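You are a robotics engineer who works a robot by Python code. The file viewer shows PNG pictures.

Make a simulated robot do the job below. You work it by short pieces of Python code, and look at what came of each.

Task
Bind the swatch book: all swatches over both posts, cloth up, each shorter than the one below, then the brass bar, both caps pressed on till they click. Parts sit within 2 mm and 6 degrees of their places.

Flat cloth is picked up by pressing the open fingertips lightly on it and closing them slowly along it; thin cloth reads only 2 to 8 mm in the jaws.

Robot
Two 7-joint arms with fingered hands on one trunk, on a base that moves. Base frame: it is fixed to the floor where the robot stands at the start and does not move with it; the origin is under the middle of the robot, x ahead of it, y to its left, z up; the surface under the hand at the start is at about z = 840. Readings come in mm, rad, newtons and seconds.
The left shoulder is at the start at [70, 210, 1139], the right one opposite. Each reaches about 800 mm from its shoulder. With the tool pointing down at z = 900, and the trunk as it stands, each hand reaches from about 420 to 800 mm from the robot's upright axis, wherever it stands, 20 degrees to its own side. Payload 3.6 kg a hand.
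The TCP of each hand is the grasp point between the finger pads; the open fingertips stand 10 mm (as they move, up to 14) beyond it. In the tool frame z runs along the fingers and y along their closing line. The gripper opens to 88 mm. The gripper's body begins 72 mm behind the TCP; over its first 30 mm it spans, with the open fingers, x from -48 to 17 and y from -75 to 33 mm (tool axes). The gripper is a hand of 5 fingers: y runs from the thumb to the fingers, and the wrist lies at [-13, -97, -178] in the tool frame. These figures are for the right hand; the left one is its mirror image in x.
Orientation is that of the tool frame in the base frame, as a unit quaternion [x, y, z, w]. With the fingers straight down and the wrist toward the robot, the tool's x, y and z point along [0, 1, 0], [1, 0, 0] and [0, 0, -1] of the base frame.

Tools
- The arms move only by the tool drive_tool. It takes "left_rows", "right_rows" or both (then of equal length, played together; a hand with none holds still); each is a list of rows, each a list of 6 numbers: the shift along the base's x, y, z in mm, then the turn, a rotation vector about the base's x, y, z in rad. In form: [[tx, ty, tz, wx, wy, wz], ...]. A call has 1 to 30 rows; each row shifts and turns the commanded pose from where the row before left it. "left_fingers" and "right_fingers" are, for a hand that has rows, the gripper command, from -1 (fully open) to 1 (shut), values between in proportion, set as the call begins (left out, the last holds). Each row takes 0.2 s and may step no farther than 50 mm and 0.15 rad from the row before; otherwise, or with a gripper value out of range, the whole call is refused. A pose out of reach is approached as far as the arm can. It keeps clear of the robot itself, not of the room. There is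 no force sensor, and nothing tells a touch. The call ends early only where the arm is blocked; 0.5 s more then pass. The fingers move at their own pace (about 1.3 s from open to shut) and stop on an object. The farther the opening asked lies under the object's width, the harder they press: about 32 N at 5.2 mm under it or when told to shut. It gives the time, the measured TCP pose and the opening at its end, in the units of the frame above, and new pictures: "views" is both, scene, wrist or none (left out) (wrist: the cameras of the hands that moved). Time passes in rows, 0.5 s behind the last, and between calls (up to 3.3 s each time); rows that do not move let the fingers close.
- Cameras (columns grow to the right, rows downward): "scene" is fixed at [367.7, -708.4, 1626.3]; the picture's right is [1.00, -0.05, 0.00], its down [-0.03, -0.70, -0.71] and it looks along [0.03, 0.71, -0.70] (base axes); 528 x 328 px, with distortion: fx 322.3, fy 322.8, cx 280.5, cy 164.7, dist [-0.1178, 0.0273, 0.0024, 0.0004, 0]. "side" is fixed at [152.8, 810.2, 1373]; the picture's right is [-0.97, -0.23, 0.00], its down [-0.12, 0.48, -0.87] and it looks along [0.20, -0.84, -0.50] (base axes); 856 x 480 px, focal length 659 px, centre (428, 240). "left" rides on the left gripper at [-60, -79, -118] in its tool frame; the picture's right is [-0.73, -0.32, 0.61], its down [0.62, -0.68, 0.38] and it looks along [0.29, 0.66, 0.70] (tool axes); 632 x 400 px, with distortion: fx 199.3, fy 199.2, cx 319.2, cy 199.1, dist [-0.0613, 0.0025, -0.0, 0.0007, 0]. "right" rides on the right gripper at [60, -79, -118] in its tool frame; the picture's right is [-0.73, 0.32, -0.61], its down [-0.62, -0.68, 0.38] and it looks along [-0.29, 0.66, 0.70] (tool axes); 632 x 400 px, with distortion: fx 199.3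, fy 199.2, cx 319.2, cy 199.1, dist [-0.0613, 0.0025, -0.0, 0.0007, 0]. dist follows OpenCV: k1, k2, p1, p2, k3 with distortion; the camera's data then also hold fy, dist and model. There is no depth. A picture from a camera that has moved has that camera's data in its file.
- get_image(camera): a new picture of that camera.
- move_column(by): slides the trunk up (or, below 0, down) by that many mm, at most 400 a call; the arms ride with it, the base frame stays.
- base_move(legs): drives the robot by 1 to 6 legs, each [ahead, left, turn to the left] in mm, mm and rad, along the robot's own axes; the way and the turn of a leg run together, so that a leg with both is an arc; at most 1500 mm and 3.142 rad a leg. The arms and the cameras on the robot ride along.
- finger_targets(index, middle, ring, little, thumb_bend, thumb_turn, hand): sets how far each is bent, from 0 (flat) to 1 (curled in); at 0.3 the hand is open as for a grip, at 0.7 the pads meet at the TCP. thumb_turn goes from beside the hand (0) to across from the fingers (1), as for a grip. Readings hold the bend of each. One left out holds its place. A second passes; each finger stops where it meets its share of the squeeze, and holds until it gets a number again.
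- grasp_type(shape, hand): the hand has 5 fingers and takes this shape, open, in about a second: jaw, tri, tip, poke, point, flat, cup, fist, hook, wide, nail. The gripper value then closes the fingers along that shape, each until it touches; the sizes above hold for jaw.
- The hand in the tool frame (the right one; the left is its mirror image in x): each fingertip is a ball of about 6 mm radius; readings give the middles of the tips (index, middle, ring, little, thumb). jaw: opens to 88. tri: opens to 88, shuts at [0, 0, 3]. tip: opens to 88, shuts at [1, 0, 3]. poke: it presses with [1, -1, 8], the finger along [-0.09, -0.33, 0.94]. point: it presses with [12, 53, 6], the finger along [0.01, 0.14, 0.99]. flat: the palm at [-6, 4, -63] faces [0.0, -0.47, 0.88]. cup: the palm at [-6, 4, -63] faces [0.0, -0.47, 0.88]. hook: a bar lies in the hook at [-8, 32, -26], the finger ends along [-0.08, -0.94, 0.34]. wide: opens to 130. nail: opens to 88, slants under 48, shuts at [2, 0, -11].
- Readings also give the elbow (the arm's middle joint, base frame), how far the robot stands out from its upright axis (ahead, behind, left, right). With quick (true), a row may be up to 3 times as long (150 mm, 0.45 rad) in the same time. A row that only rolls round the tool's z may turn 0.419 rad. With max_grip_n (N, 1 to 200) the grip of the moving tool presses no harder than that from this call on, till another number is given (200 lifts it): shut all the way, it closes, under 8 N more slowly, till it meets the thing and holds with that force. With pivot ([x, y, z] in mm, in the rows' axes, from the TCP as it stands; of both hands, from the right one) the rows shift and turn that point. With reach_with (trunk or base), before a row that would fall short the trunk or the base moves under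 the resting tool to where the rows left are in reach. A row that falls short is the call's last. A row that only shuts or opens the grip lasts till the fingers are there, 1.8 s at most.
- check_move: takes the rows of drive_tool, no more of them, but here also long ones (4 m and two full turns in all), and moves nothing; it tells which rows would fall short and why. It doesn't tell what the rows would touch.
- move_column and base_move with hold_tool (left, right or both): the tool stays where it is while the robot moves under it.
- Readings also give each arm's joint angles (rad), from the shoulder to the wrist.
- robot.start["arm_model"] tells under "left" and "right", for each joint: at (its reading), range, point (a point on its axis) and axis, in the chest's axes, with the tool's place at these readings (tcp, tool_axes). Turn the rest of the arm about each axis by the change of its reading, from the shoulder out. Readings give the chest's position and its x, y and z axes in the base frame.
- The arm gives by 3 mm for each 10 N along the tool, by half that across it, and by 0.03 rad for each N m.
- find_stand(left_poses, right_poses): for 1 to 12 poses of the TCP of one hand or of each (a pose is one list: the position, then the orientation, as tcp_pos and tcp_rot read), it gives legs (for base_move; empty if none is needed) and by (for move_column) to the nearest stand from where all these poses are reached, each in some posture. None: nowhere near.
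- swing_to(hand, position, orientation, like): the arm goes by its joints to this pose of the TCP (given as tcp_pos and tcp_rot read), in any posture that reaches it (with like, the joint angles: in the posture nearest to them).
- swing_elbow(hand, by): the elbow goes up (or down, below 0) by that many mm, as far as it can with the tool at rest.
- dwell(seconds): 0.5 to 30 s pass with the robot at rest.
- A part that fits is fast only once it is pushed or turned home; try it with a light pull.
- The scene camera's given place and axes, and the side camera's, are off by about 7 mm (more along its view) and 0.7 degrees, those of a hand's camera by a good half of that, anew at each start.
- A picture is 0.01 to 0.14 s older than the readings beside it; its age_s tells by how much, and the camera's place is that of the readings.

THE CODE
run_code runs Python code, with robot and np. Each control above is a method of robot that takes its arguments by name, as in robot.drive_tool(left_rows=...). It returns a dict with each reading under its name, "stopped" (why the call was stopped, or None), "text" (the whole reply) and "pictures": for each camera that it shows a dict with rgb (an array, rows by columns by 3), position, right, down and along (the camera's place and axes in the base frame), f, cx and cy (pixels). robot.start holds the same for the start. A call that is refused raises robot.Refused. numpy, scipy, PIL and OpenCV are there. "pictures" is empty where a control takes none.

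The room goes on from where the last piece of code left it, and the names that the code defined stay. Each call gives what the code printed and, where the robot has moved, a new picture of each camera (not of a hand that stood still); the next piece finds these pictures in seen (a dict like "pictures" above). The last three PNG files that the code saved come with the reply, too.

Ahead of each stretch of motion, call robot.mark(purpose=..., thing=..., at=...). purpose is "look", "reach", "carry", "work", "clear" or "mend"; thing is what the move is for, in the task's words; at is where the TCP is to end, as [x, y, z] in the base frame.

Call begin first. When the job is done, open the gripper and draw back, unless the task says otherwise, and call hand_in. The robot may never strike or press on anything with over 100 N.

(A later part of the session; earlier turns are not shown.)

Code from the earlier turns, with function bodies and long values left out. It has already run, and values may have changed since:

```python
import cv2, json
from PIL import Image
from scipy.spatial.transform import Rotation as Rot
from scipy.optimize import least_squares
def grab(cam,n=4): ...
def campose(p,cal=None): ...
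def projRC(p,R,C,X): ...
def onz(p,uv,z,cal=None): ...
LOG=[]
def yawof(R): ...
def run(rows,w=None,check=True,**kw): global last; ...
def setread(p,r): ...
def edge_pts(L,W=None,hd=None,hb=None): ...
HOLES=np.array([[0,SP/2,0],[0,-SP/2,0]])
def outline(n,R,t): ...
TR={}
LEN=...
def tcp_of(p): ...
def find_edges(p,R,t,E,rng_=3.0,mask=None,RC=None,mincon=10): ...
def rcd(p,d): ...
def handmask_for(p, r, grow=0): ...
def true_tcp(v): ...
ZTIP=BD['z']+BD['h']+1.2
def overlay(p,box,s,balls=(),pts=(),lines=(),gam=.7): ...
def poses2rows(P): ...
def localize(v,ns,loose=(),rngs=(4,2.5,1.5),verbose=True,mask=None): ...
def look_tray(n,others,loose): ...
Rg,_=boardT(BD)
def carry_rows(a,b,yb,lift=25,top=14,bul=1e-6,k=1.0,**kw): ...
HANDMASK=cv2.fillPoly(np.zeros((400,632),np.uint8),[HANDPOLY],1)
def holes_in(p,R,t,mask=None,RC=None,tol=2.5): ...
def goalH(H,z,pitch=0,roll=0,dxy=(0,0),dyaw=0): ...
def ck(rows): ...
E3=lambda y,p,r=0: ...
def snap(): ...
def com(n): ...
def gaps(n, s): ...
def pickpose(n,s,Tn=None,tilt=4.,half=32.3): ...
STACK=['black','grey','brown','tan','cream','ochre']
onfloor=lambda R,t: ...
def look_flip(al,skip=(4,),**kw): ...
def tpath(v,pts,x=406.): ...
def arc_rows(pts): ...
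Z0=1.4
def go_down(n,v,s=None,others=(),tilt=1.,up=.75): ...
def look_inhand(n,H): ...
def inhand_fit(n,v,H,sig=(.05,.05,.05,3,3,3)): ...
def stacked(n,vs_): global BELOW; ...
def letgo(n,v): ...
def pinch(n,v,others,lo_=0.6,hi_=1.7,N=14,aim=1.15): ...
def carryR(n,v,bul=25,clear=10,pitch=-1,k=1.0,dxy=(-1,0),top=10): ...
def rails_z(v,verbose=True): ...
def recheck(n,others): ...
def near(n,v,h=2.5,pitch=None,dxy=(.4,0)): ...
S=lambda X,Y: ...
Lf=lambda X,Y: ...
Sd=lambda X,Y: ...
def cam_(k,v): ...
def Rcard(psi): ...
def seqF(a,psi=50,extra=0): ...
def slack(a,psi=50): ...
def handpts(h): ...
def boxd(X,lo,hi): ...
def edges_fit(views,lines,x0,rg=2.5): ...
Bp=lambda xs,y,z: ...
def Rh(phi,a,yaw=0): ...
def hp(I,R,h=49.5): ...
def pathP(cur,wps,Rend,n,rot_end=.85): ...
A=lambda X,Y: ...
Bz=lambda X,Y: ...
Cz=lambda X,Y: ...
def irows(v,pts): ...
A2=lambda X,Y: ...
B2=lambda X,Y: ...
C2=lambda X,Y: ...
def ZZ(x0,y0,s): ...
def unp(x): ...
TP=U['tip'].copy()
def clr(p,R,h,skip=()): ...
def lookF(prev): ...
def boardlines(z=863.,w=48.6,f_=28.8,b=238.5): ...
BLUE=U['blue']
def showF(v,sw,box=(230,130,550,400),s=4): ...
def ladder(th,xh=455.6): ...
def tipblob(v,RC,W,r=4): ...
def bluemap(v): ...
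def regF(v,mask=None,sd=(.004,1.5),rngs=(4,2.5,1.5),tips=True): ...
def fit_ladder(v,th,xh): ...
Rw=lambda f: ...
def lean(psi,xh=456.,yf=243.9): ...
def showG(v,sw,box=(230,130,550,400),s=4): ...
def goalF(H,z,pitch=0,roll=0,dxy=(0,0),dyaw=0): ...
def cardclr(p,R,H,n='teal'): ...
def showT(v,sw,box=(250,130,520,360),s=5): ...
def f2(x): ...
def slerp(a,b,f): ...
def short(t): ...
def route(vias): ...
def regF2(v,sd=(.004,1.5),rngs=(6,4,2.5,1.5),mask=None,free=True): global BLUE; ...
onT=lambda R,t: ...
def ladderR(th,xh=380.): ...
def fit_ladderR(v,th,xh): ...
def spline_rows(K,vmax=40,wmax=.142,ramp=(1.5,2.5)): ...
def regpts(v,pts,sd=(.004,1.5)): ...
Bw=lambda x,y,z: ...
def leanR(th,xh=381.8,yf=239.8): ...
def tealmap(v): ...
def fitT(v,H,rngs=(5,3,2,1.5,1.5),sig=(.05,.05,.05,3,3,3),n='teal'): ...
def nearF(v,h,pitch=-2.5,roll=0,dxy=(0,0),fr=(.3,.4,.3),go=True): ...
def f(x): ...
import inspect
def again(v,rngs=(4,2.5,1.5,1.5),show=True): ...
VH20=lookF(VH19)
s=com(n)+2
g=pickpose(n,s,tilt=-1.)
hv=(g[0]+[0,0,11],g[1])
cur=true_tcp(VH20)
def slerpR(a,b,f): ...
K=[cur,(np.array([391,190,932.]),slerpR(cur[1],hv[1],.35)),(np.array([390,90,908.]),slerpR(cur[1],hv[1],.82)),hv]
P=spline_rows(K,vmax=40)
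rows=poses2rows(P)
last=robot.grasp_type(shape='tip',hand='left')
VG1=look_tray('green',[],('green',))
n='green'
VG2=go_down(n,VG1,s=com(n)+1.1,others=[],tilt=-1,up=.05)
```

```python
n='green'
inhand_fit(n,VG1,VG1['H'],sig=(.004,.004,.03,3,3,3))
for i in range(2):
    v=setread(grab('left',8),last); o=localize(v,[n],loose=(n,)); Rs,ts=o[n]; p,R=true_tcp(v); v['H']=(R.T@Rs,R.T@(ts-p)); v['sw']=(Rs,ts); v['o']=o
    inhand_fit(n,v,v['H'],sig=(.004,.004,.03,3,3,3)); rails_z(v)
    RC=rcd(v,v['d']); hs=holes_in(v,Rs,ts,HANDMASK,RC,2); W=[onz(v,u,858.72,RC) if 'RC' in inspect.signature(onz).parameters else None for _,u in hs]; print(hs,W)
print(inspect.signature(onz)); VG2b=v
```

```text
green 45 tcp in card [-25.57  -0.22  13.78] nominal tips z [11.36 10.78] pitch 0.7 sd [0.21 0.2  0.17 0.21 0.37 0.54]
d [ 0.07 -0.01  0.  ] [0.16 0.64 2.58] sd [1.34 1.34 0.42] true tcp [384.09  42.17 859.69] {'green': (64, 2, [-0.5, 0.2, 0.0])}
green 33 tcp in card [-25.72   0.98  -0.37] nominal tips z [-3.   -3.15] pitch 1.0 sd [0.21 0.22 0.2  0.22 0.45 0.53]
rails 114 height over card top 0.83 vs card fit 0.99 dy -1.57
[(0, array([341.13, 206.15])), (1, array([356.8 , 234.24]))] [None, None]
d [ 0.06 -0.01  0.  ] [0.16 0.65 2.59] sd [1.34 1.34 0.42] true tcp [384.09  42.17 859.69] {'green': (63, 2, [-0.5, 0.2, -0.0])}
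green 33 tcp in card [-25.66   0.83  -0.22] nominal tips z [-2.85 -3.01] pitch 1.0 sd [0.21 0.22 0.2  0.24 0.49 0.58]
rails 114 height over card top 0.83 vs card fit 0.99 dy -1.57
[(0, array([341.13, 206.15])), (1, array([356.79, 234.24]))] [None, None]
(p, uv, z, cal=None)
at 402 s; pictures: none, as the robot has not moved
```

```python
VG3=pinch('green',VG2b,[],lo_=0.6,hi_=1.4); rails_z(VG3)
```

```text
t 403.1 None [384.5  42.6 859.1] yaw -92.06 tilt [-1.05 -0.9 ] w 40.2 q [ 0.02  1.63 -0.86  2.02  2.23 -0.47 -1.59] el [ 250.  280. 1246.] chest 1249.0
[[-0.1, 25.6, 3.6], [7.9, -3.1, -46.8], [20.7, -6.1, -50.6], [30.1, -6.9, -55.9], [0.2, -27.6, 2.2]]
d [ 0.08 -0.02  0.  ] [0.01 0.53 2.31] sd [1.34 1.34 0.42] true tcp [384.07  41.97 859.42] {'green': (65, 2, [-0.2, 0.6, -0.2])}
tcp in swatch frame [-25.39   0.61   0.7 ] tips [[-25.3, 26.3, -2.5], [-32.4, -3.2, 47.6], [-45.1, -6.3, 51.6], [-54.4, -7.2, 57.1], [-25.7, -27.0, -1.9]]
green 33 tcp in card [-25.35   0.73   0.58] nominal tips z [-2.28 -1.98] pitch 1.1 sd [0.37 0.17 0.23 0.2  0.4  0.47]
rails 114 height over card top 0.84 vs card fit 0.72 dy -1.45
at 403 s; pictures: scene, left, side, a.png
```

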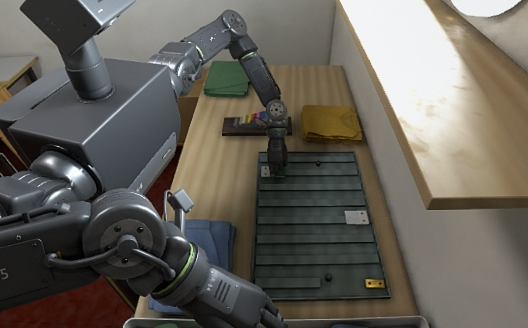

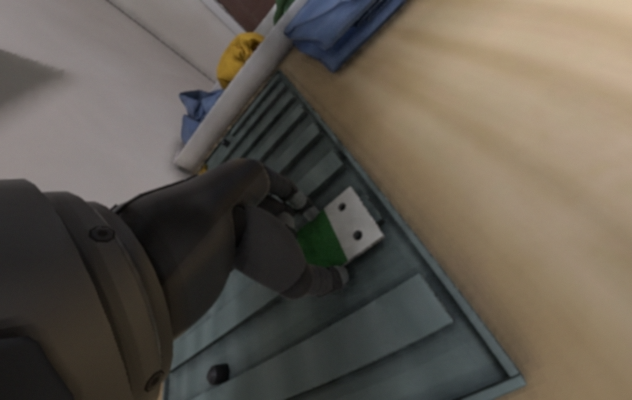

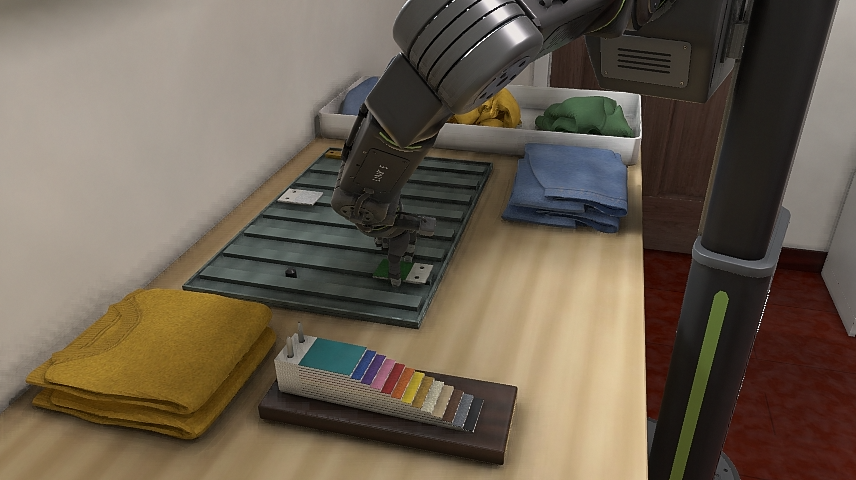

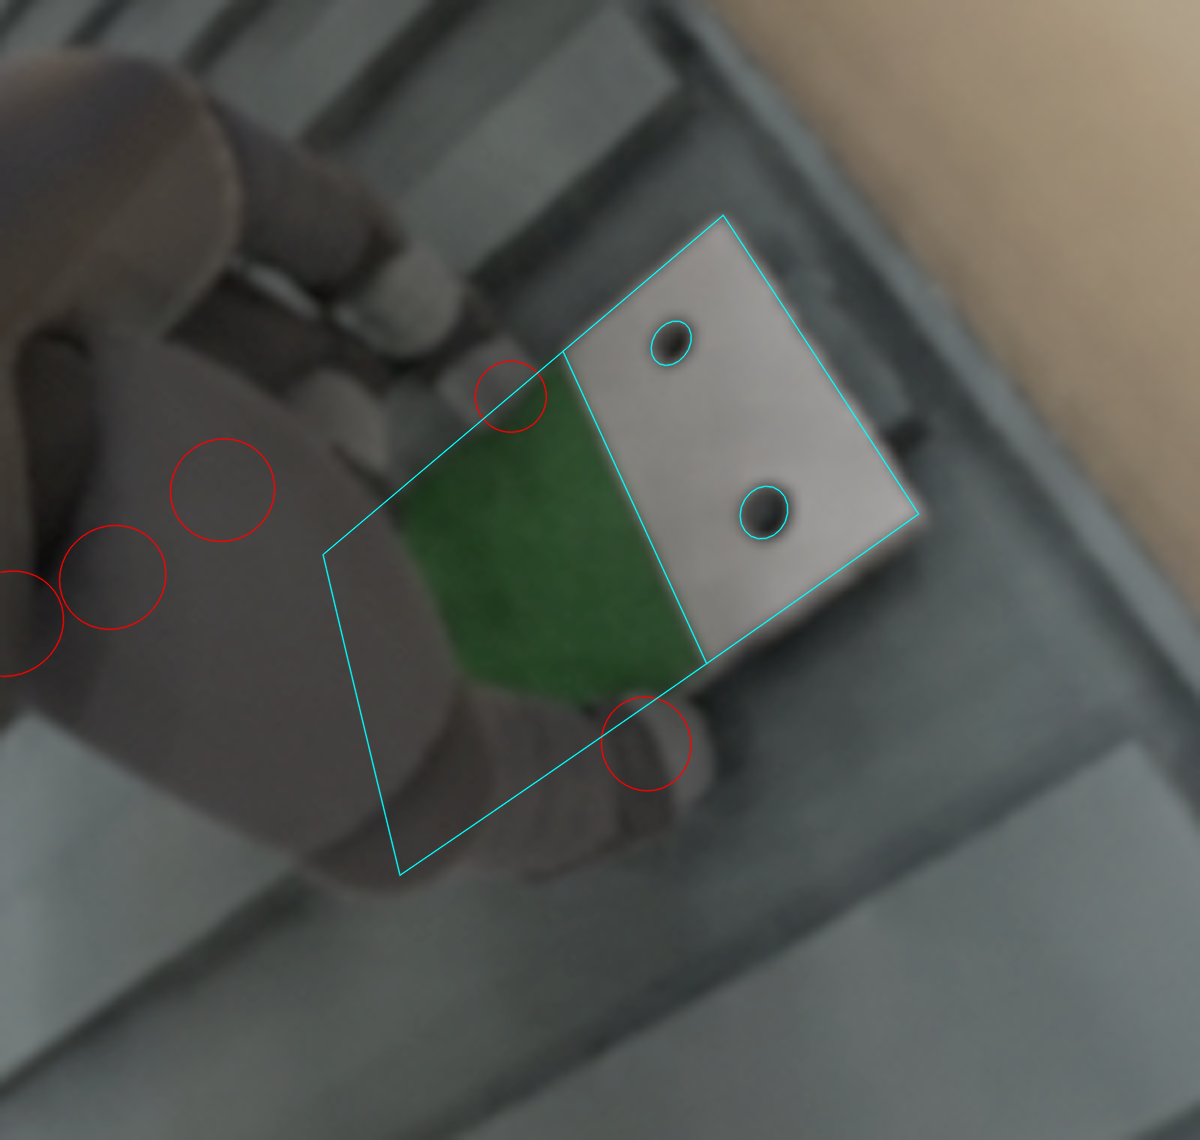

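```python
n='green'; v=VG3; H=v['H']; cur=true_tcp(v); g=goalH(H,ZTIP+3+10,pitch=-1,dxy=(-1,0))
rows=carry_rows(cur,g,90,lift=22,top=10,wmax=0.145,bul=25,k=1.0)
def rows2poses(rows,a):
    p,R=a; P=[a]
    for r in rows: p=p+np.array(r[:3]); R=Rot.from_rotvec(r[3:]).as_matrix()@R; P.append((p,R))
    return P
Pp=rows2poses(rows,cur); mn=[min(clr(p,R,27,skip=[(k,o) for k in ('thumb','index') for o in ('tray','table')])[0][1],min(cardclr(p,R,H,n))) for p,R in Pp]; print(len(rows),mn)
assert min(mn)>7
VG4=carryR(n,VG3)
```

```text
25 [15.8, 33.2, 54.0, 61.2, 66.0, 71.6, 79.6, 87.4, 88.2, 79.4, 71.6, 64.7, 59.1, 52.3, 47.8, 47.7, 47.7, 42.8, 31.8, 22.9, 20.9, 20.5, 18.0, 17.7, 17.8, 10.2]
25 (10.0, array([407., 296., 949.])) (11.8, array([427., 289., 958.])) OK
t 409.3 None [407.5 297.4 947.9] yaw 89.20 tilt [1.27 2.05] w 40.7 q [ 0.46  1.92 -1.18  2.08  0.97 -1.28  2.4 ] el [ 202.  287. 1323.] chest 1246.3
[[-0.1, 25.6, 3.6], [8.2, -1.4, -49.0], [21.3, -4.0, -55.8], [29.8, -4.8, -58.9], [0.4, -28.1, 2.6]]
green score 115 (start 3) t [435.23 294.75 947.48] yaw -0.57 head up -1.77 roll -0.23 d [0.03 0.09 0.03] [1.36 0.15 0.12]
   tcp in swatch frame [-26.19   2.24  -0.63] pitch in hand 0.40 tips [[-25.9, 27.9, -3.6], [-34.1, -0.3, 48.4], [-47.1, -2.9, 55.2], [-55.6, -3.7, 58.3], [-26.9, -25.8, -3.9]]
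   off aim [ 1.63 -0.15] height of underside over tips 9.5 yaw err 0.66
at 409 s; pictures: scene, left, side, a.png
```

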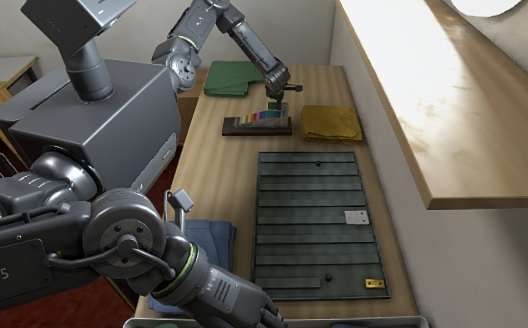

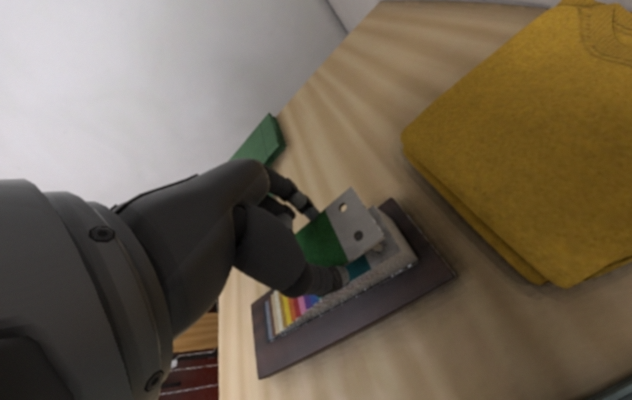

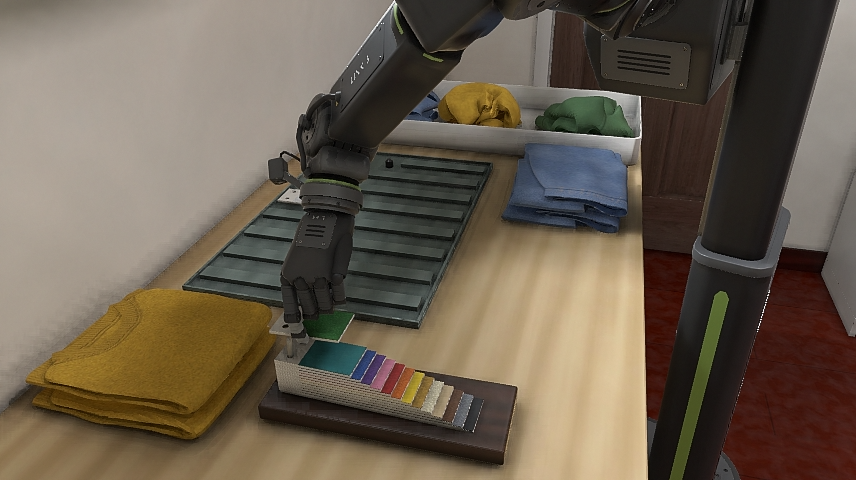

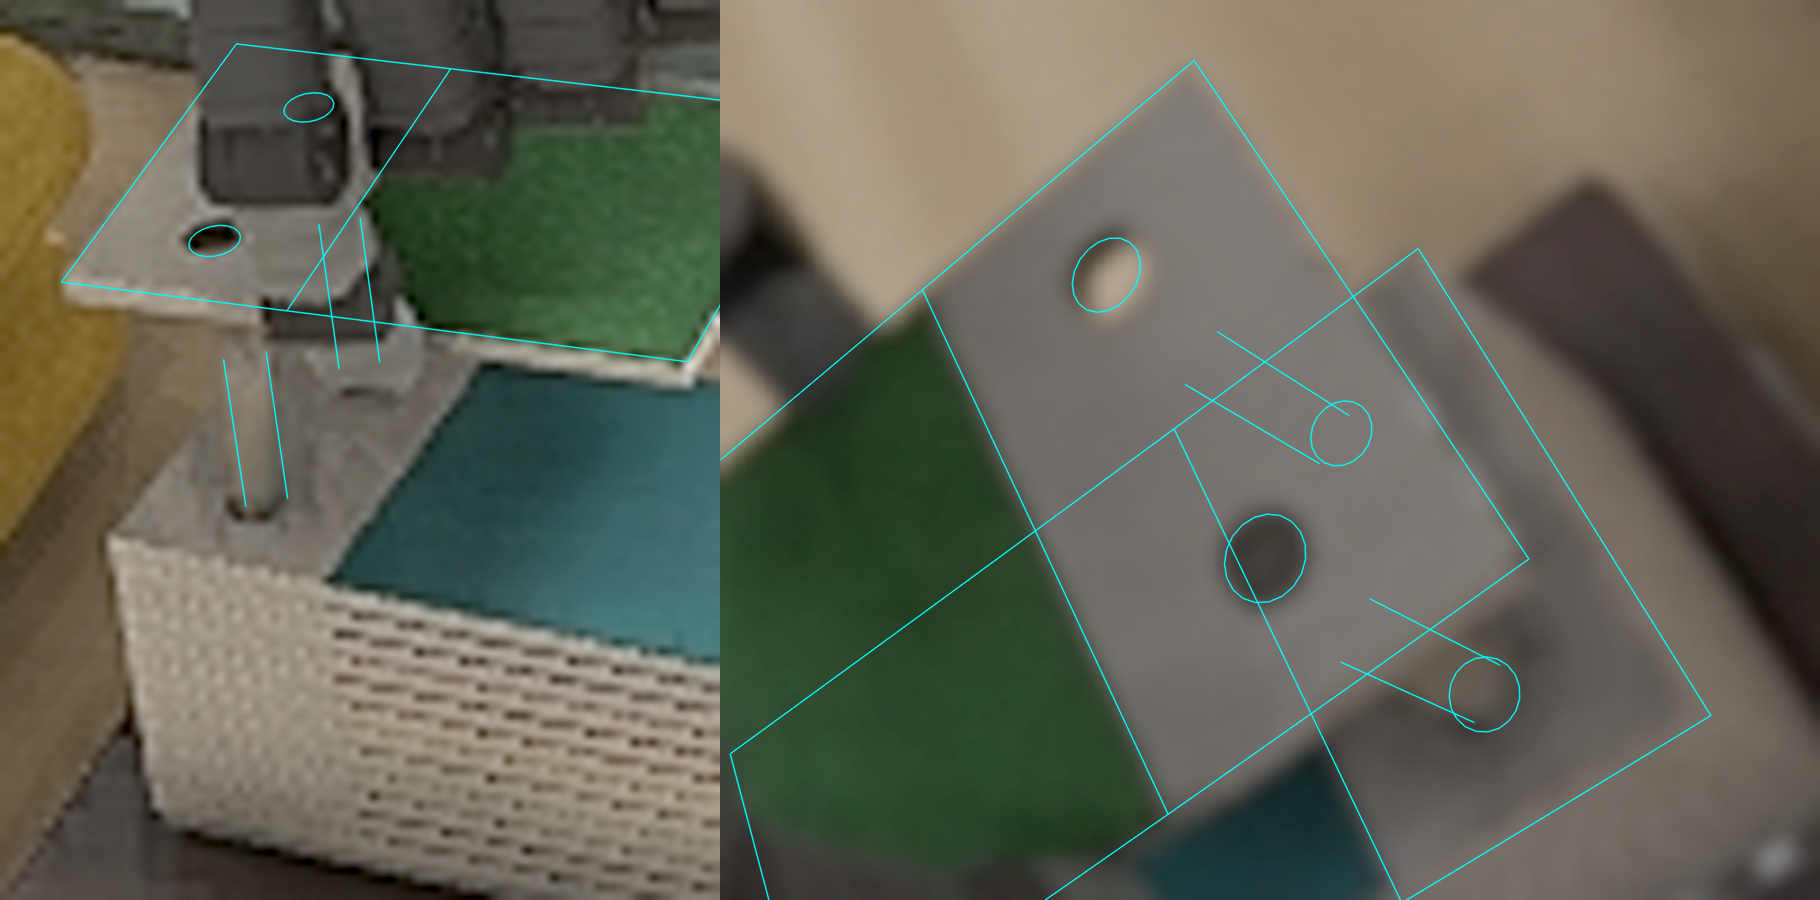

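```python
VG5=near('green',VG4,h=2.0,pitch=-1,dxy=(0.,0.1))
```

```text
move [-1.62  0.55 -7.9 ] [-0.01 -0.77 -0.66]
t 410.4 None [406.7 296.6 940.4] yaw 88.62 tilt [1.28 1.59] w 40.7 q [ 0.45  1.91 -1.2   2.08  0.94 -1.26  2.42] el [ 203.  286. 1321.] chest 1246.4
green score 115 (start 3) t [433.66 294.63 939.5 ] yaw -1.05 head up -1.44 roll 0.07 d [ 0.02  0.11 -0.01] [ 2.57  0.39 -0.04]
   tcp in swatch frame [-25.7    1.91  -0.18] pitch in hand 0.35 tips [[-25.4, 27.6, -3.3], [-33.6, -0.4, 48.8], [-46.7, -3.0, 55.7], [-55.2, -3.8, 58.8], [-26.4, -26.1, -3.4]]
   off aim [ 0.07 -0.27] height of underside over tips 1.6 yaw err 0.19
green 32 tcp in card [-26.06   2.78  -1.23] nominal tips z [-3.38 -4.51] pitch 0.0 sd [0.55 0.68 0.25 0.33 0.64 0.76]
at 410 s; pictures: scene, left, side, a.png
```

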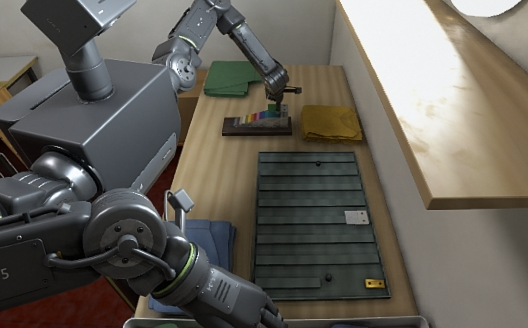

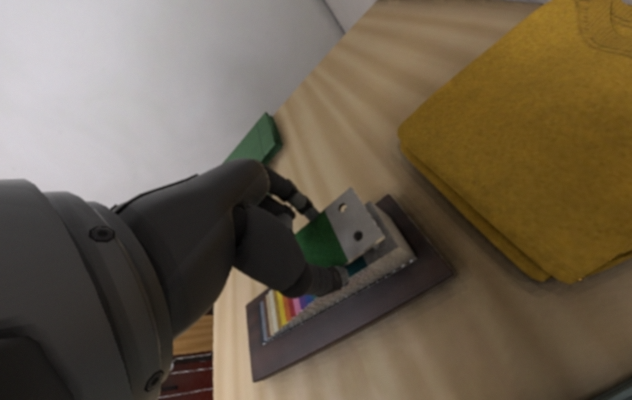

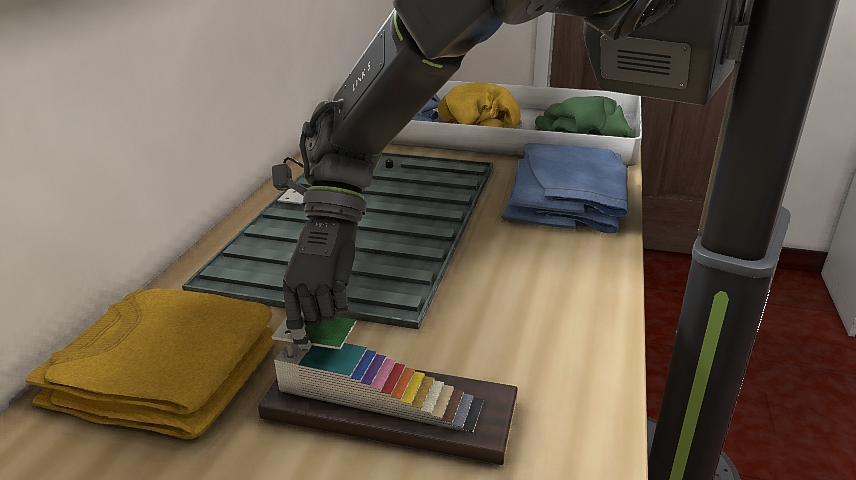

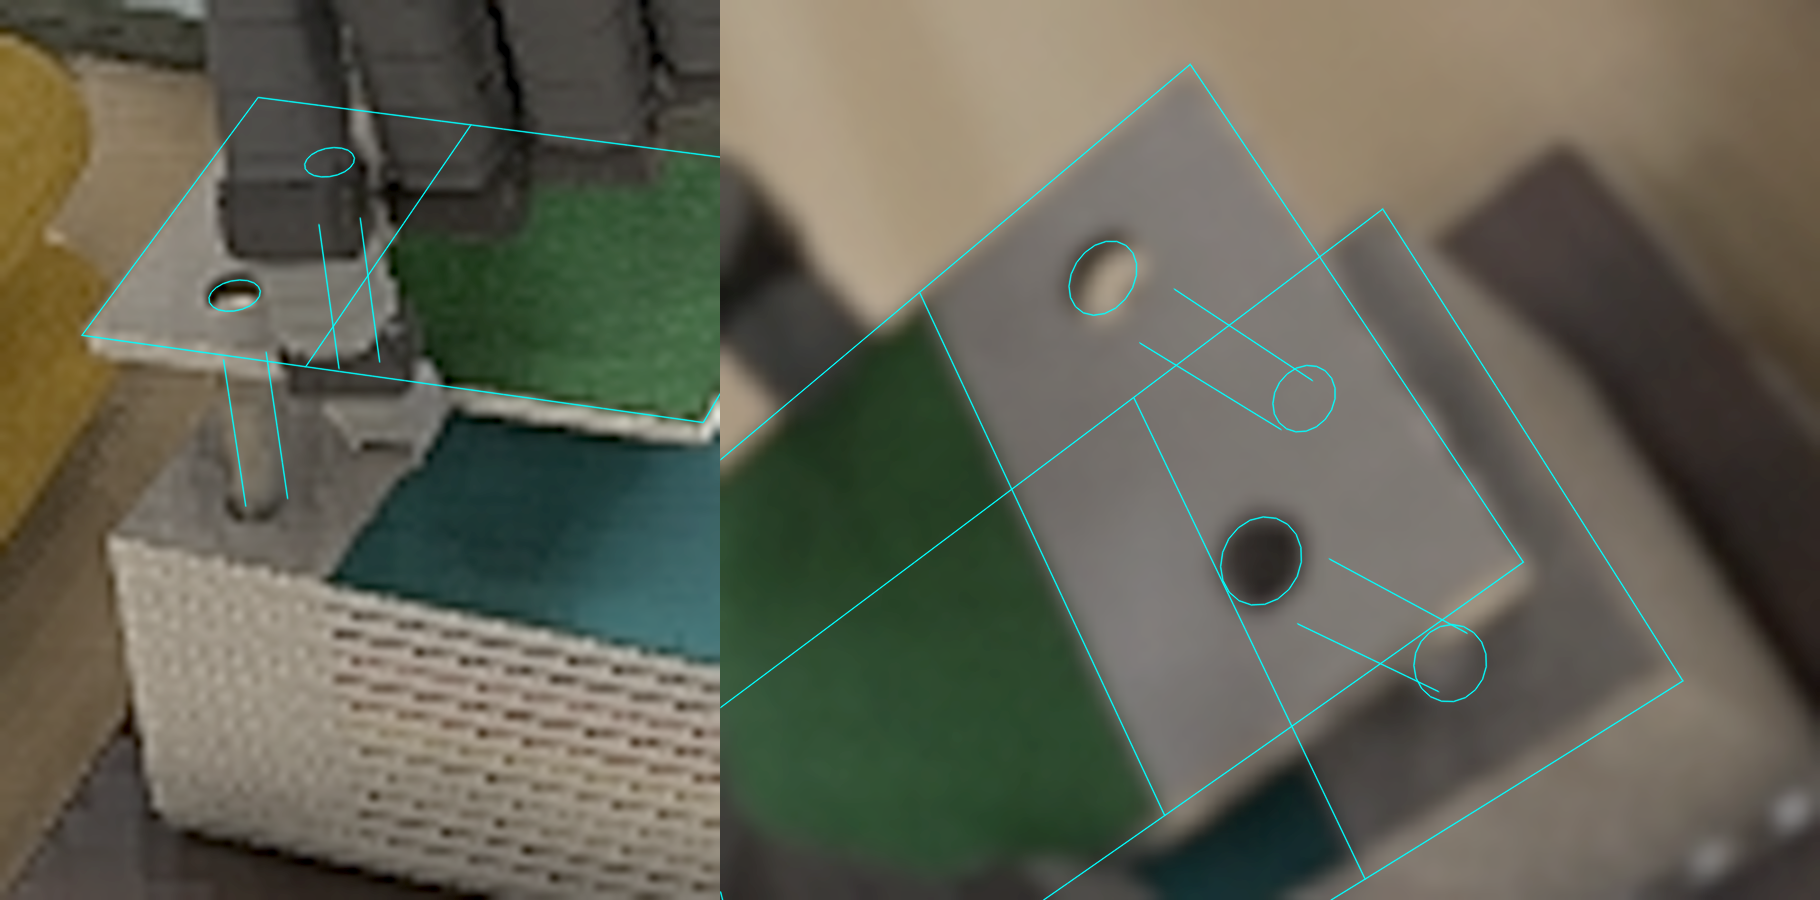

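```python
vs=VH20['vs']; RS=campose(vs); ms=np.zeros(vs['rgb'].shape[:2],np.uint8)
def fit_flat(vs,n,R0,t0,cmap,ms,rngs=(3,2,1.5,1.5)):
    RS=campose(vs); x=np.zeros(3); E=edge_pts(LEN[n]); ps=lambda x:(Rot.from_rotvec([0,0,x[0]]).as_matrix()@R0,t0+[x[1],x[2],0])
    for rg in rngs:
        uv,nn,con,nr=find_edges(vs,*ps(x),E,rg,ms,RS,12); u2,_,_,_=find_edges(cmap(vs),*ps(x),E,rg,ms,RS,20); cl=np.isin(E[:,4],(0,1,4)); uv[cl&nr]=u2[cl&nr]
        ok=np.isfinite(uv[:,0])&~(nr&~cl&(E[:,4]!=3)); X=np.c_[E[ok,:2],np.zeros(ok.sum())]
        def f(x):
            R,t=ps(x); r=((projRC(vs,*RS,X@R.T+t)-uv[ok])*nn[ok]).sum(1)/.5; return np.sign(r)*np.sqrt(np.log1p(r**2))
        x=least_squares(f,x,x_scale=[.01,1,1]).x
    R,t=ps(x); print(n,ok.sum(),'yaw %.2f'%np.degrees(np.arctan2(R[1,0],R[0,0])),t.round(2)); return R,t
TEAL=fit_flat(vs,'teal',E3(-3.5,0,0),np.array([433.3,296.,909.2]),tealmap,ms)
Image.fromarray(overlay(vs,(262,315,392,395),11,lines=outline('teal',*TEAL))).save('b.png')
v=VG5
Image.fromarray(overlay(v,(235,170,445,340),7,lines=outline('teal',*TEAL)+outline('blue',*BLUE)+outline('green',*v['sw']))).save('a.png')
```

```text
teal 107 yaw -3.71 [433.33 296.72 909.2 ]
at 410 s; pictures: b.png, a.png
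```

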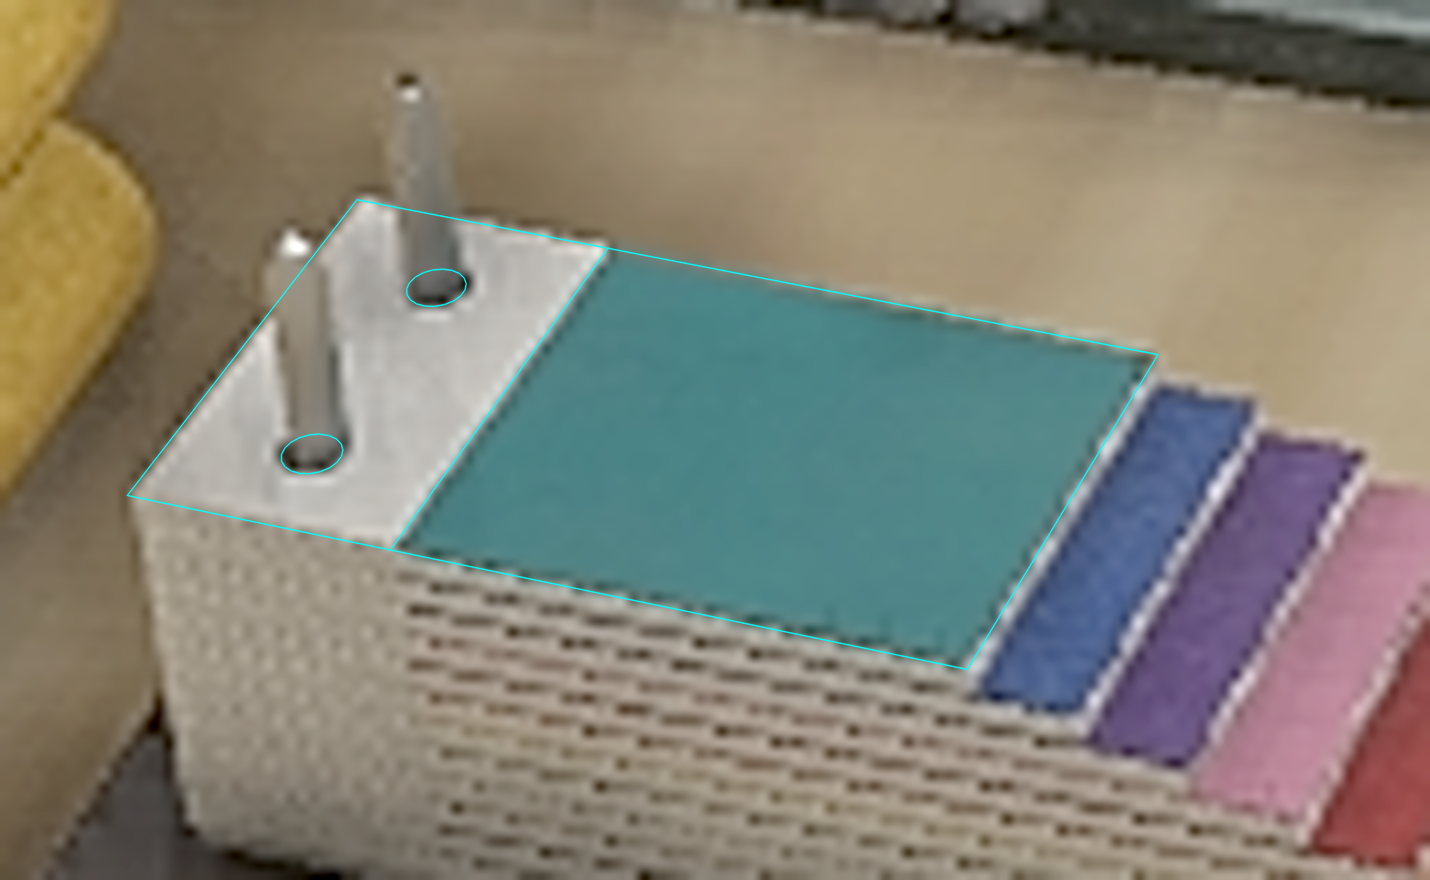

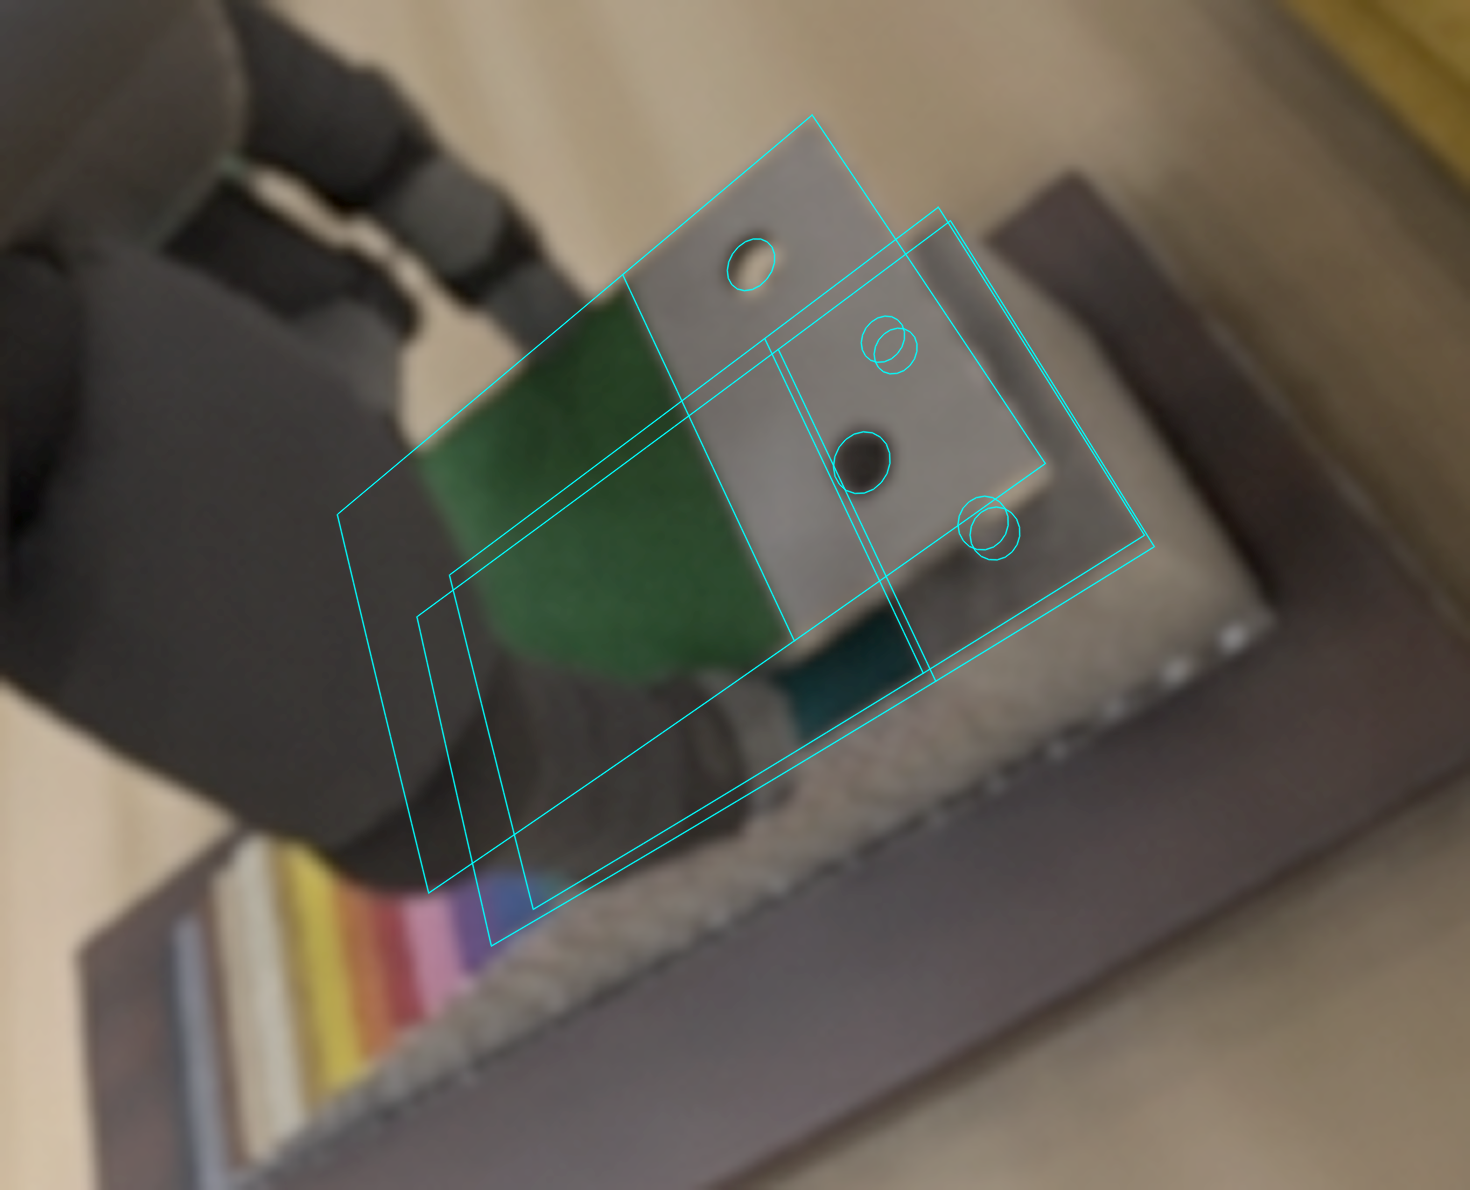

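```python
def greenmap(v):
    q=dict(v); a=v['avg']; b=np.clip((a[...,1]-(a[...,0]+a[...,2])/2)/(a.sum(-1)+20)*700+40,0,255); q['avg']=np.repeat(b[...,None],3,-1); return q
CM={'teal':tealmap,'green':greenmap,'blue':bluemap}
def fitG(v,H,n,bn,B0,rngs=(3,2,1.5,1.5),sig=(.04,.04,.04,2,2,2),hs_=True,sd=(.003,1.5)):
    vs=v['vs']; d0=v['d'].copy(); p,R=true_tcp(v); R0,t0=R@H[0],R@H[1]+p
    sg=np.r_[sig,[sd[0]]*3,[sd[1]]*3]; x0=np.r_[np.zeros(6),d0]; x=x0.copy()
    def cp(x):
        v['d']=x[6:12]; p_,R_=true_tcp(v); Q=Rot.from_rotvec(x[:3]).as_matrix(); return Q@R_@H[0],p_+Q@(R_@H[1])+x[3:6]
    bp=lambda x:B0
    RS=campose(vs); ms=handmask_for(vs,v['r']).astype(np.uint8); mw=HANDMASK.astype(np.uint8)
    E=edge_pts(LEN[n]); EB=edge_pts(LEN[bn])
    for k_,rg in enumerate(rngs):
        D=[]; RC=rcd(v,x[6:12]); Rs,ts=cp(x)
        for vw_,C_,mk,w in ((v,RC,mw,.45),(vs,RS,ms,.6)):
            uv,nn,con,nr=find_edges(vw_,Rs,ts,E,rg,mk,C_,12); cl=np.isin(E[:,4],(0,1,4))
            if n in CM: u2,_,c2,_=find_edges(CM[n](vw_),Rs,ts,E,rg,mk,C_,20); uv[cl&nr]=u2[cl&nr]
            else: uv[nr|(E[:,4]==3)]=np.nan
            ok=np.isfinite(uv[:,0])&~(nr&~cl&(E[:,4]!=3)); D.append((vw_,cp,np.c_[E[ok,:2],np.zeros(ok.sum())],uv[ok],nn[ok],np.where(nr[ok]&cl[ok],2*w,w*1.3)))
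            if vw_ is vs: continue
            mb=mk.copy(); Pc=np.vstack(outline(n,Rs,ts)[:4]); cv2.fillPoly(mb,[cv2.convexHull(projRC(vw_,*C_,np.vstack([Pc,Pc-[0,0,4]])).astype(np.float32)).astype(np.int32)],1); mb=cv2.dilate(mb,np.ones((3,3),np.uint8))
            uv,nn,con,nr=find_edges(vw_,*B0,EB,min(rg,2),mb,C_,8); u2,_,_,_=find_edges(CM[bn](vw_),*B0,EB,min(rg,2.5),mb,C_,20); cl=np.isin(EB[:,4],(0,1)); uv[cl]=u2[cl]
            ok=np.isfinite(uv[:,0]); D.append((vw_,bp,np.c_[EB[ok,:2],np.zeros(ok.sum())],uv[ok],nn[ok],np.full(ok.sum(),w*2)))
        HS=[(vs,i,u) for i,u in holes_in(vs,Rs,ts,ms,RS,rg)]+[(v,i,u) for i,u in holes_in(v,Rs,ts,mw,RC,rg)] if (k_ and hs_) else []
        def f(x):
            C=lambda w_:rcd(v,x[6:12]) if w_ is v else RS; r=[]
            for w_,ps,X,uv,nn,s in D: R_,t_=ps(x); r.append(((projRC(w_,*C(w_),X@R_.T+t_)-uv)*nn).sum(1)/s)
            R_,t_=cp(x)
            for w_,i,u in HS: r.append((projRC(w_,*C(w_),R_@HOLES[i]+t_)-u)/.25)
            r=np.concatenate(r); c=max(1,rg/1.5); return np.r_[(x-x0)/sg,np.sign(r)*c*np.sqrt(np.log1p((r/c)**2))]
        so=least_squares(f,x,x_scale=sg); x=so.x
    Rs,ts=cp(x); v['d']=x[6:12].copy(); v['sw']=(Rs,ts); p,R=true_tcp(v); v['H']=(R.T@Rs,R.T@(ts-p)); v['D']=D
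    e=Rot.from_matrix(Rg.T@Rs).as_euler('ZYX',degrees=True); c=ts-Rs[:,2]*1.75
    print('off posts',(c[:2]-TP[:2]).round(2),'underside over tips %.1f'%(ts[2]-3.5-TP[2]),'yaw %.2f head up %.2f roll %.2f'%(e[0],-e[1],e[2])); print('  d',np.degrees(x[6:9]).round(2),x[9:12].round(2),'tcp',p.round(1),'in card',((p-ts)@Rs).round(1),[len(d[2]) for d in D],[(w_['name'],i) for w_,i,u in HS])
def showG2(v,n,bn,B0,box=(285,170,425,300),sb=(262,295,372,385)):
    ps=[np.linspace(np.r_[(TP+Rg@h)[:2],B0[1][2]],TP+Rg@h,4) for h in HOLES]; ln=outline(n,*v['sw'])+outline(bn,*B0)+ps
    Image.fromarray(overlay(v,box,9,lines=ln)).save('a.png'); Image.fromarray(overlay(v['vs'],sb,12,lines=ln)).save('b.png')
u=dict(VG5); u['d']=VG5['d'].copy()
fitG(u,VG3['H'],'green','teal',TEAL); showG2(u,'green','teal',TEAL)
u2=dict(VG4); u2['d']=VG4['d'].copy(); fitG(u2,VG3['H'],'green','teal',TEAL)
```

```text
off posts [ 0.36 -0.85] underside over tips 2.1 yaw 0.16 head up -1.68 roll 0.26
  d [0.03 0.1  0.01] [3.02 0.13 0.82] tcp [408.5 296.7 940.8] in card [-25.3   1.3   0.6] [33, 37, 52] [('left', 0), ('left', 1)]
off posts [ 1.91 -0.43] underside over tips 10.1 yaw 0.65 head up -1.93 roll 0.07
  d [0.03 0.04 0.05] [1.81 0.19 1.01] tcp [409.5 297.3 948.5] in card [-25.8   1.6   0.2] [33, 35, 52] [('left', 0), ('left', 1)]
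at 410 s; pictures: a.png, b.png
```

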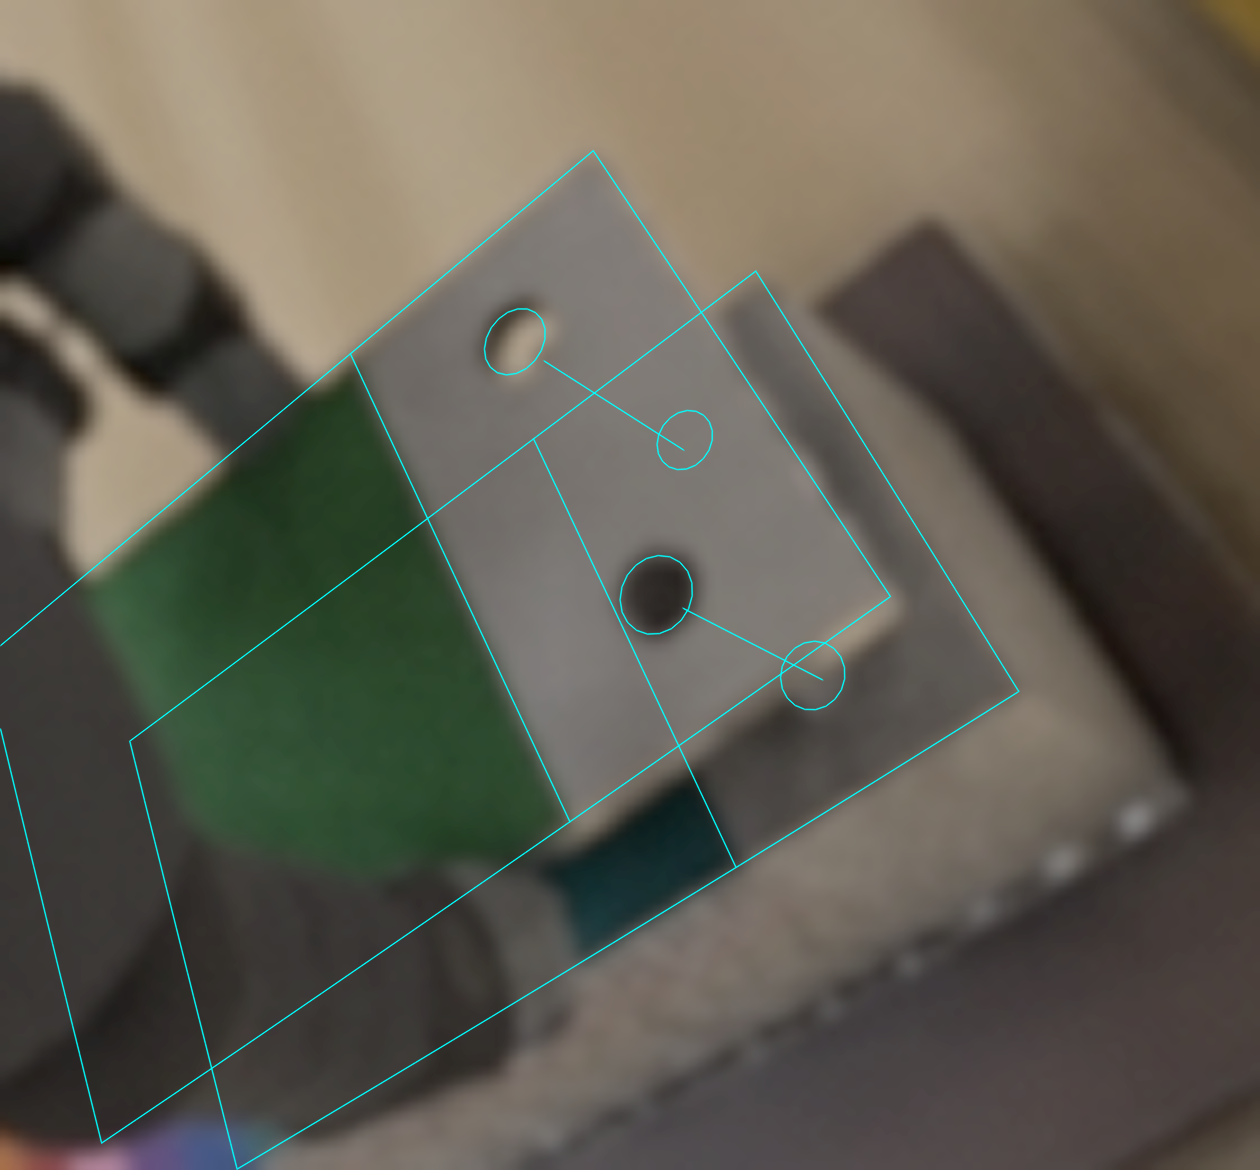

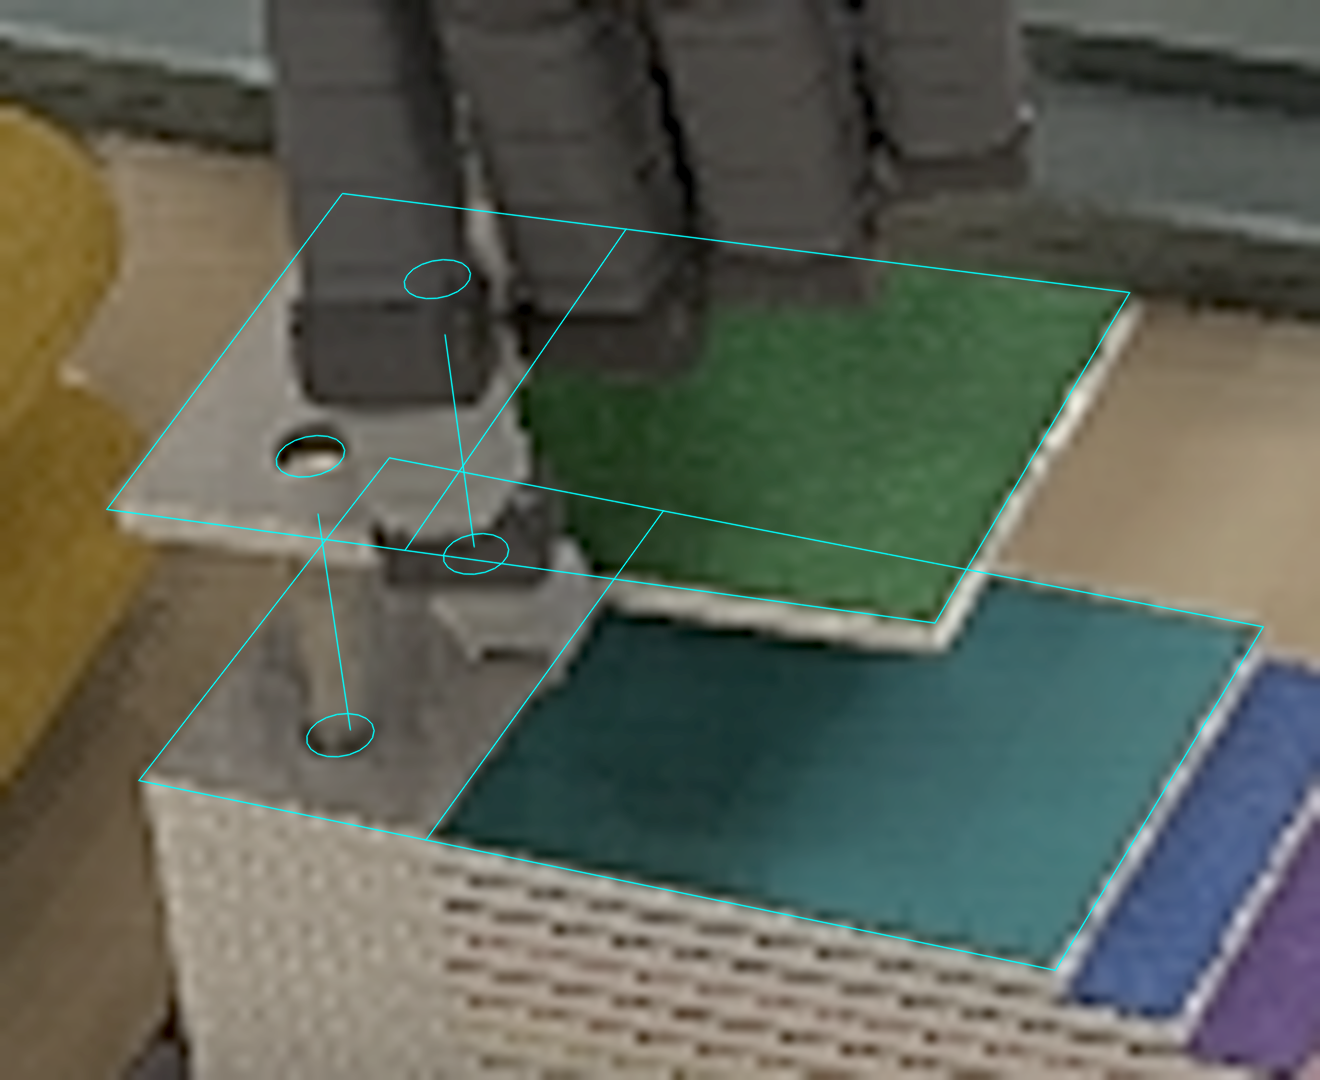

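```python
VG5n=u
run([[-.15,.75,-.6,0,0,0],[0,0,-1.6,0,0,0],[0,0,-2,0,0,0],[0,0,-1.8,0,0,0]])
def again2(v,n,bn,B0,H=None,**kw):
    u=snap(); u['d']=np.r_[v['d'][:3],(v['d'][3:]+(v['d'][3:]+tcp_of(v)[0]-np.array(v['r']['left_tcp_pos'])+np.array(last['left_tcp_pos'])-tcp_of(u)[0]))/2]
    fitG(u,v['H'] if H is None else H,n,bn,B0,**kw); print(last['left_fingertips']); showG2(u,n,bn,B0); return u
VG6=again2(VG5n,'green','teal',TEAL)
```

```text
t 411.8 None [406.6 298.1 933.1] yaw 88.62 tilt [1.28 1.59] w 41.1 q [ 0.45  1.9  -1.21  2.07  0.93 -1.26  2.43] el [ 207.  286. 1317.] chest 1246.4
off posts [0.26 0.09] underside over tips -3.9 yaw -0.16 head up -1.72 roll -0.02
  d [ 0.04  0.08 -0.01] [ 2.39 -0.14  1.49] tcp [408.2 298.3 934.4] in card [-25.5   1.8   0.1] [32, 28, 51] [('left', 0), ('left', 1)]
[[-0.1, 25.6, 3.6], [8.2, -1.4, -49.0], [21.3, -4.0, -55.8], [29.8, -4.8, -58.9], [0.4, -28.9, 2.9]]
at 412 s; pictures: scene, left, side, a.png, b.png
```

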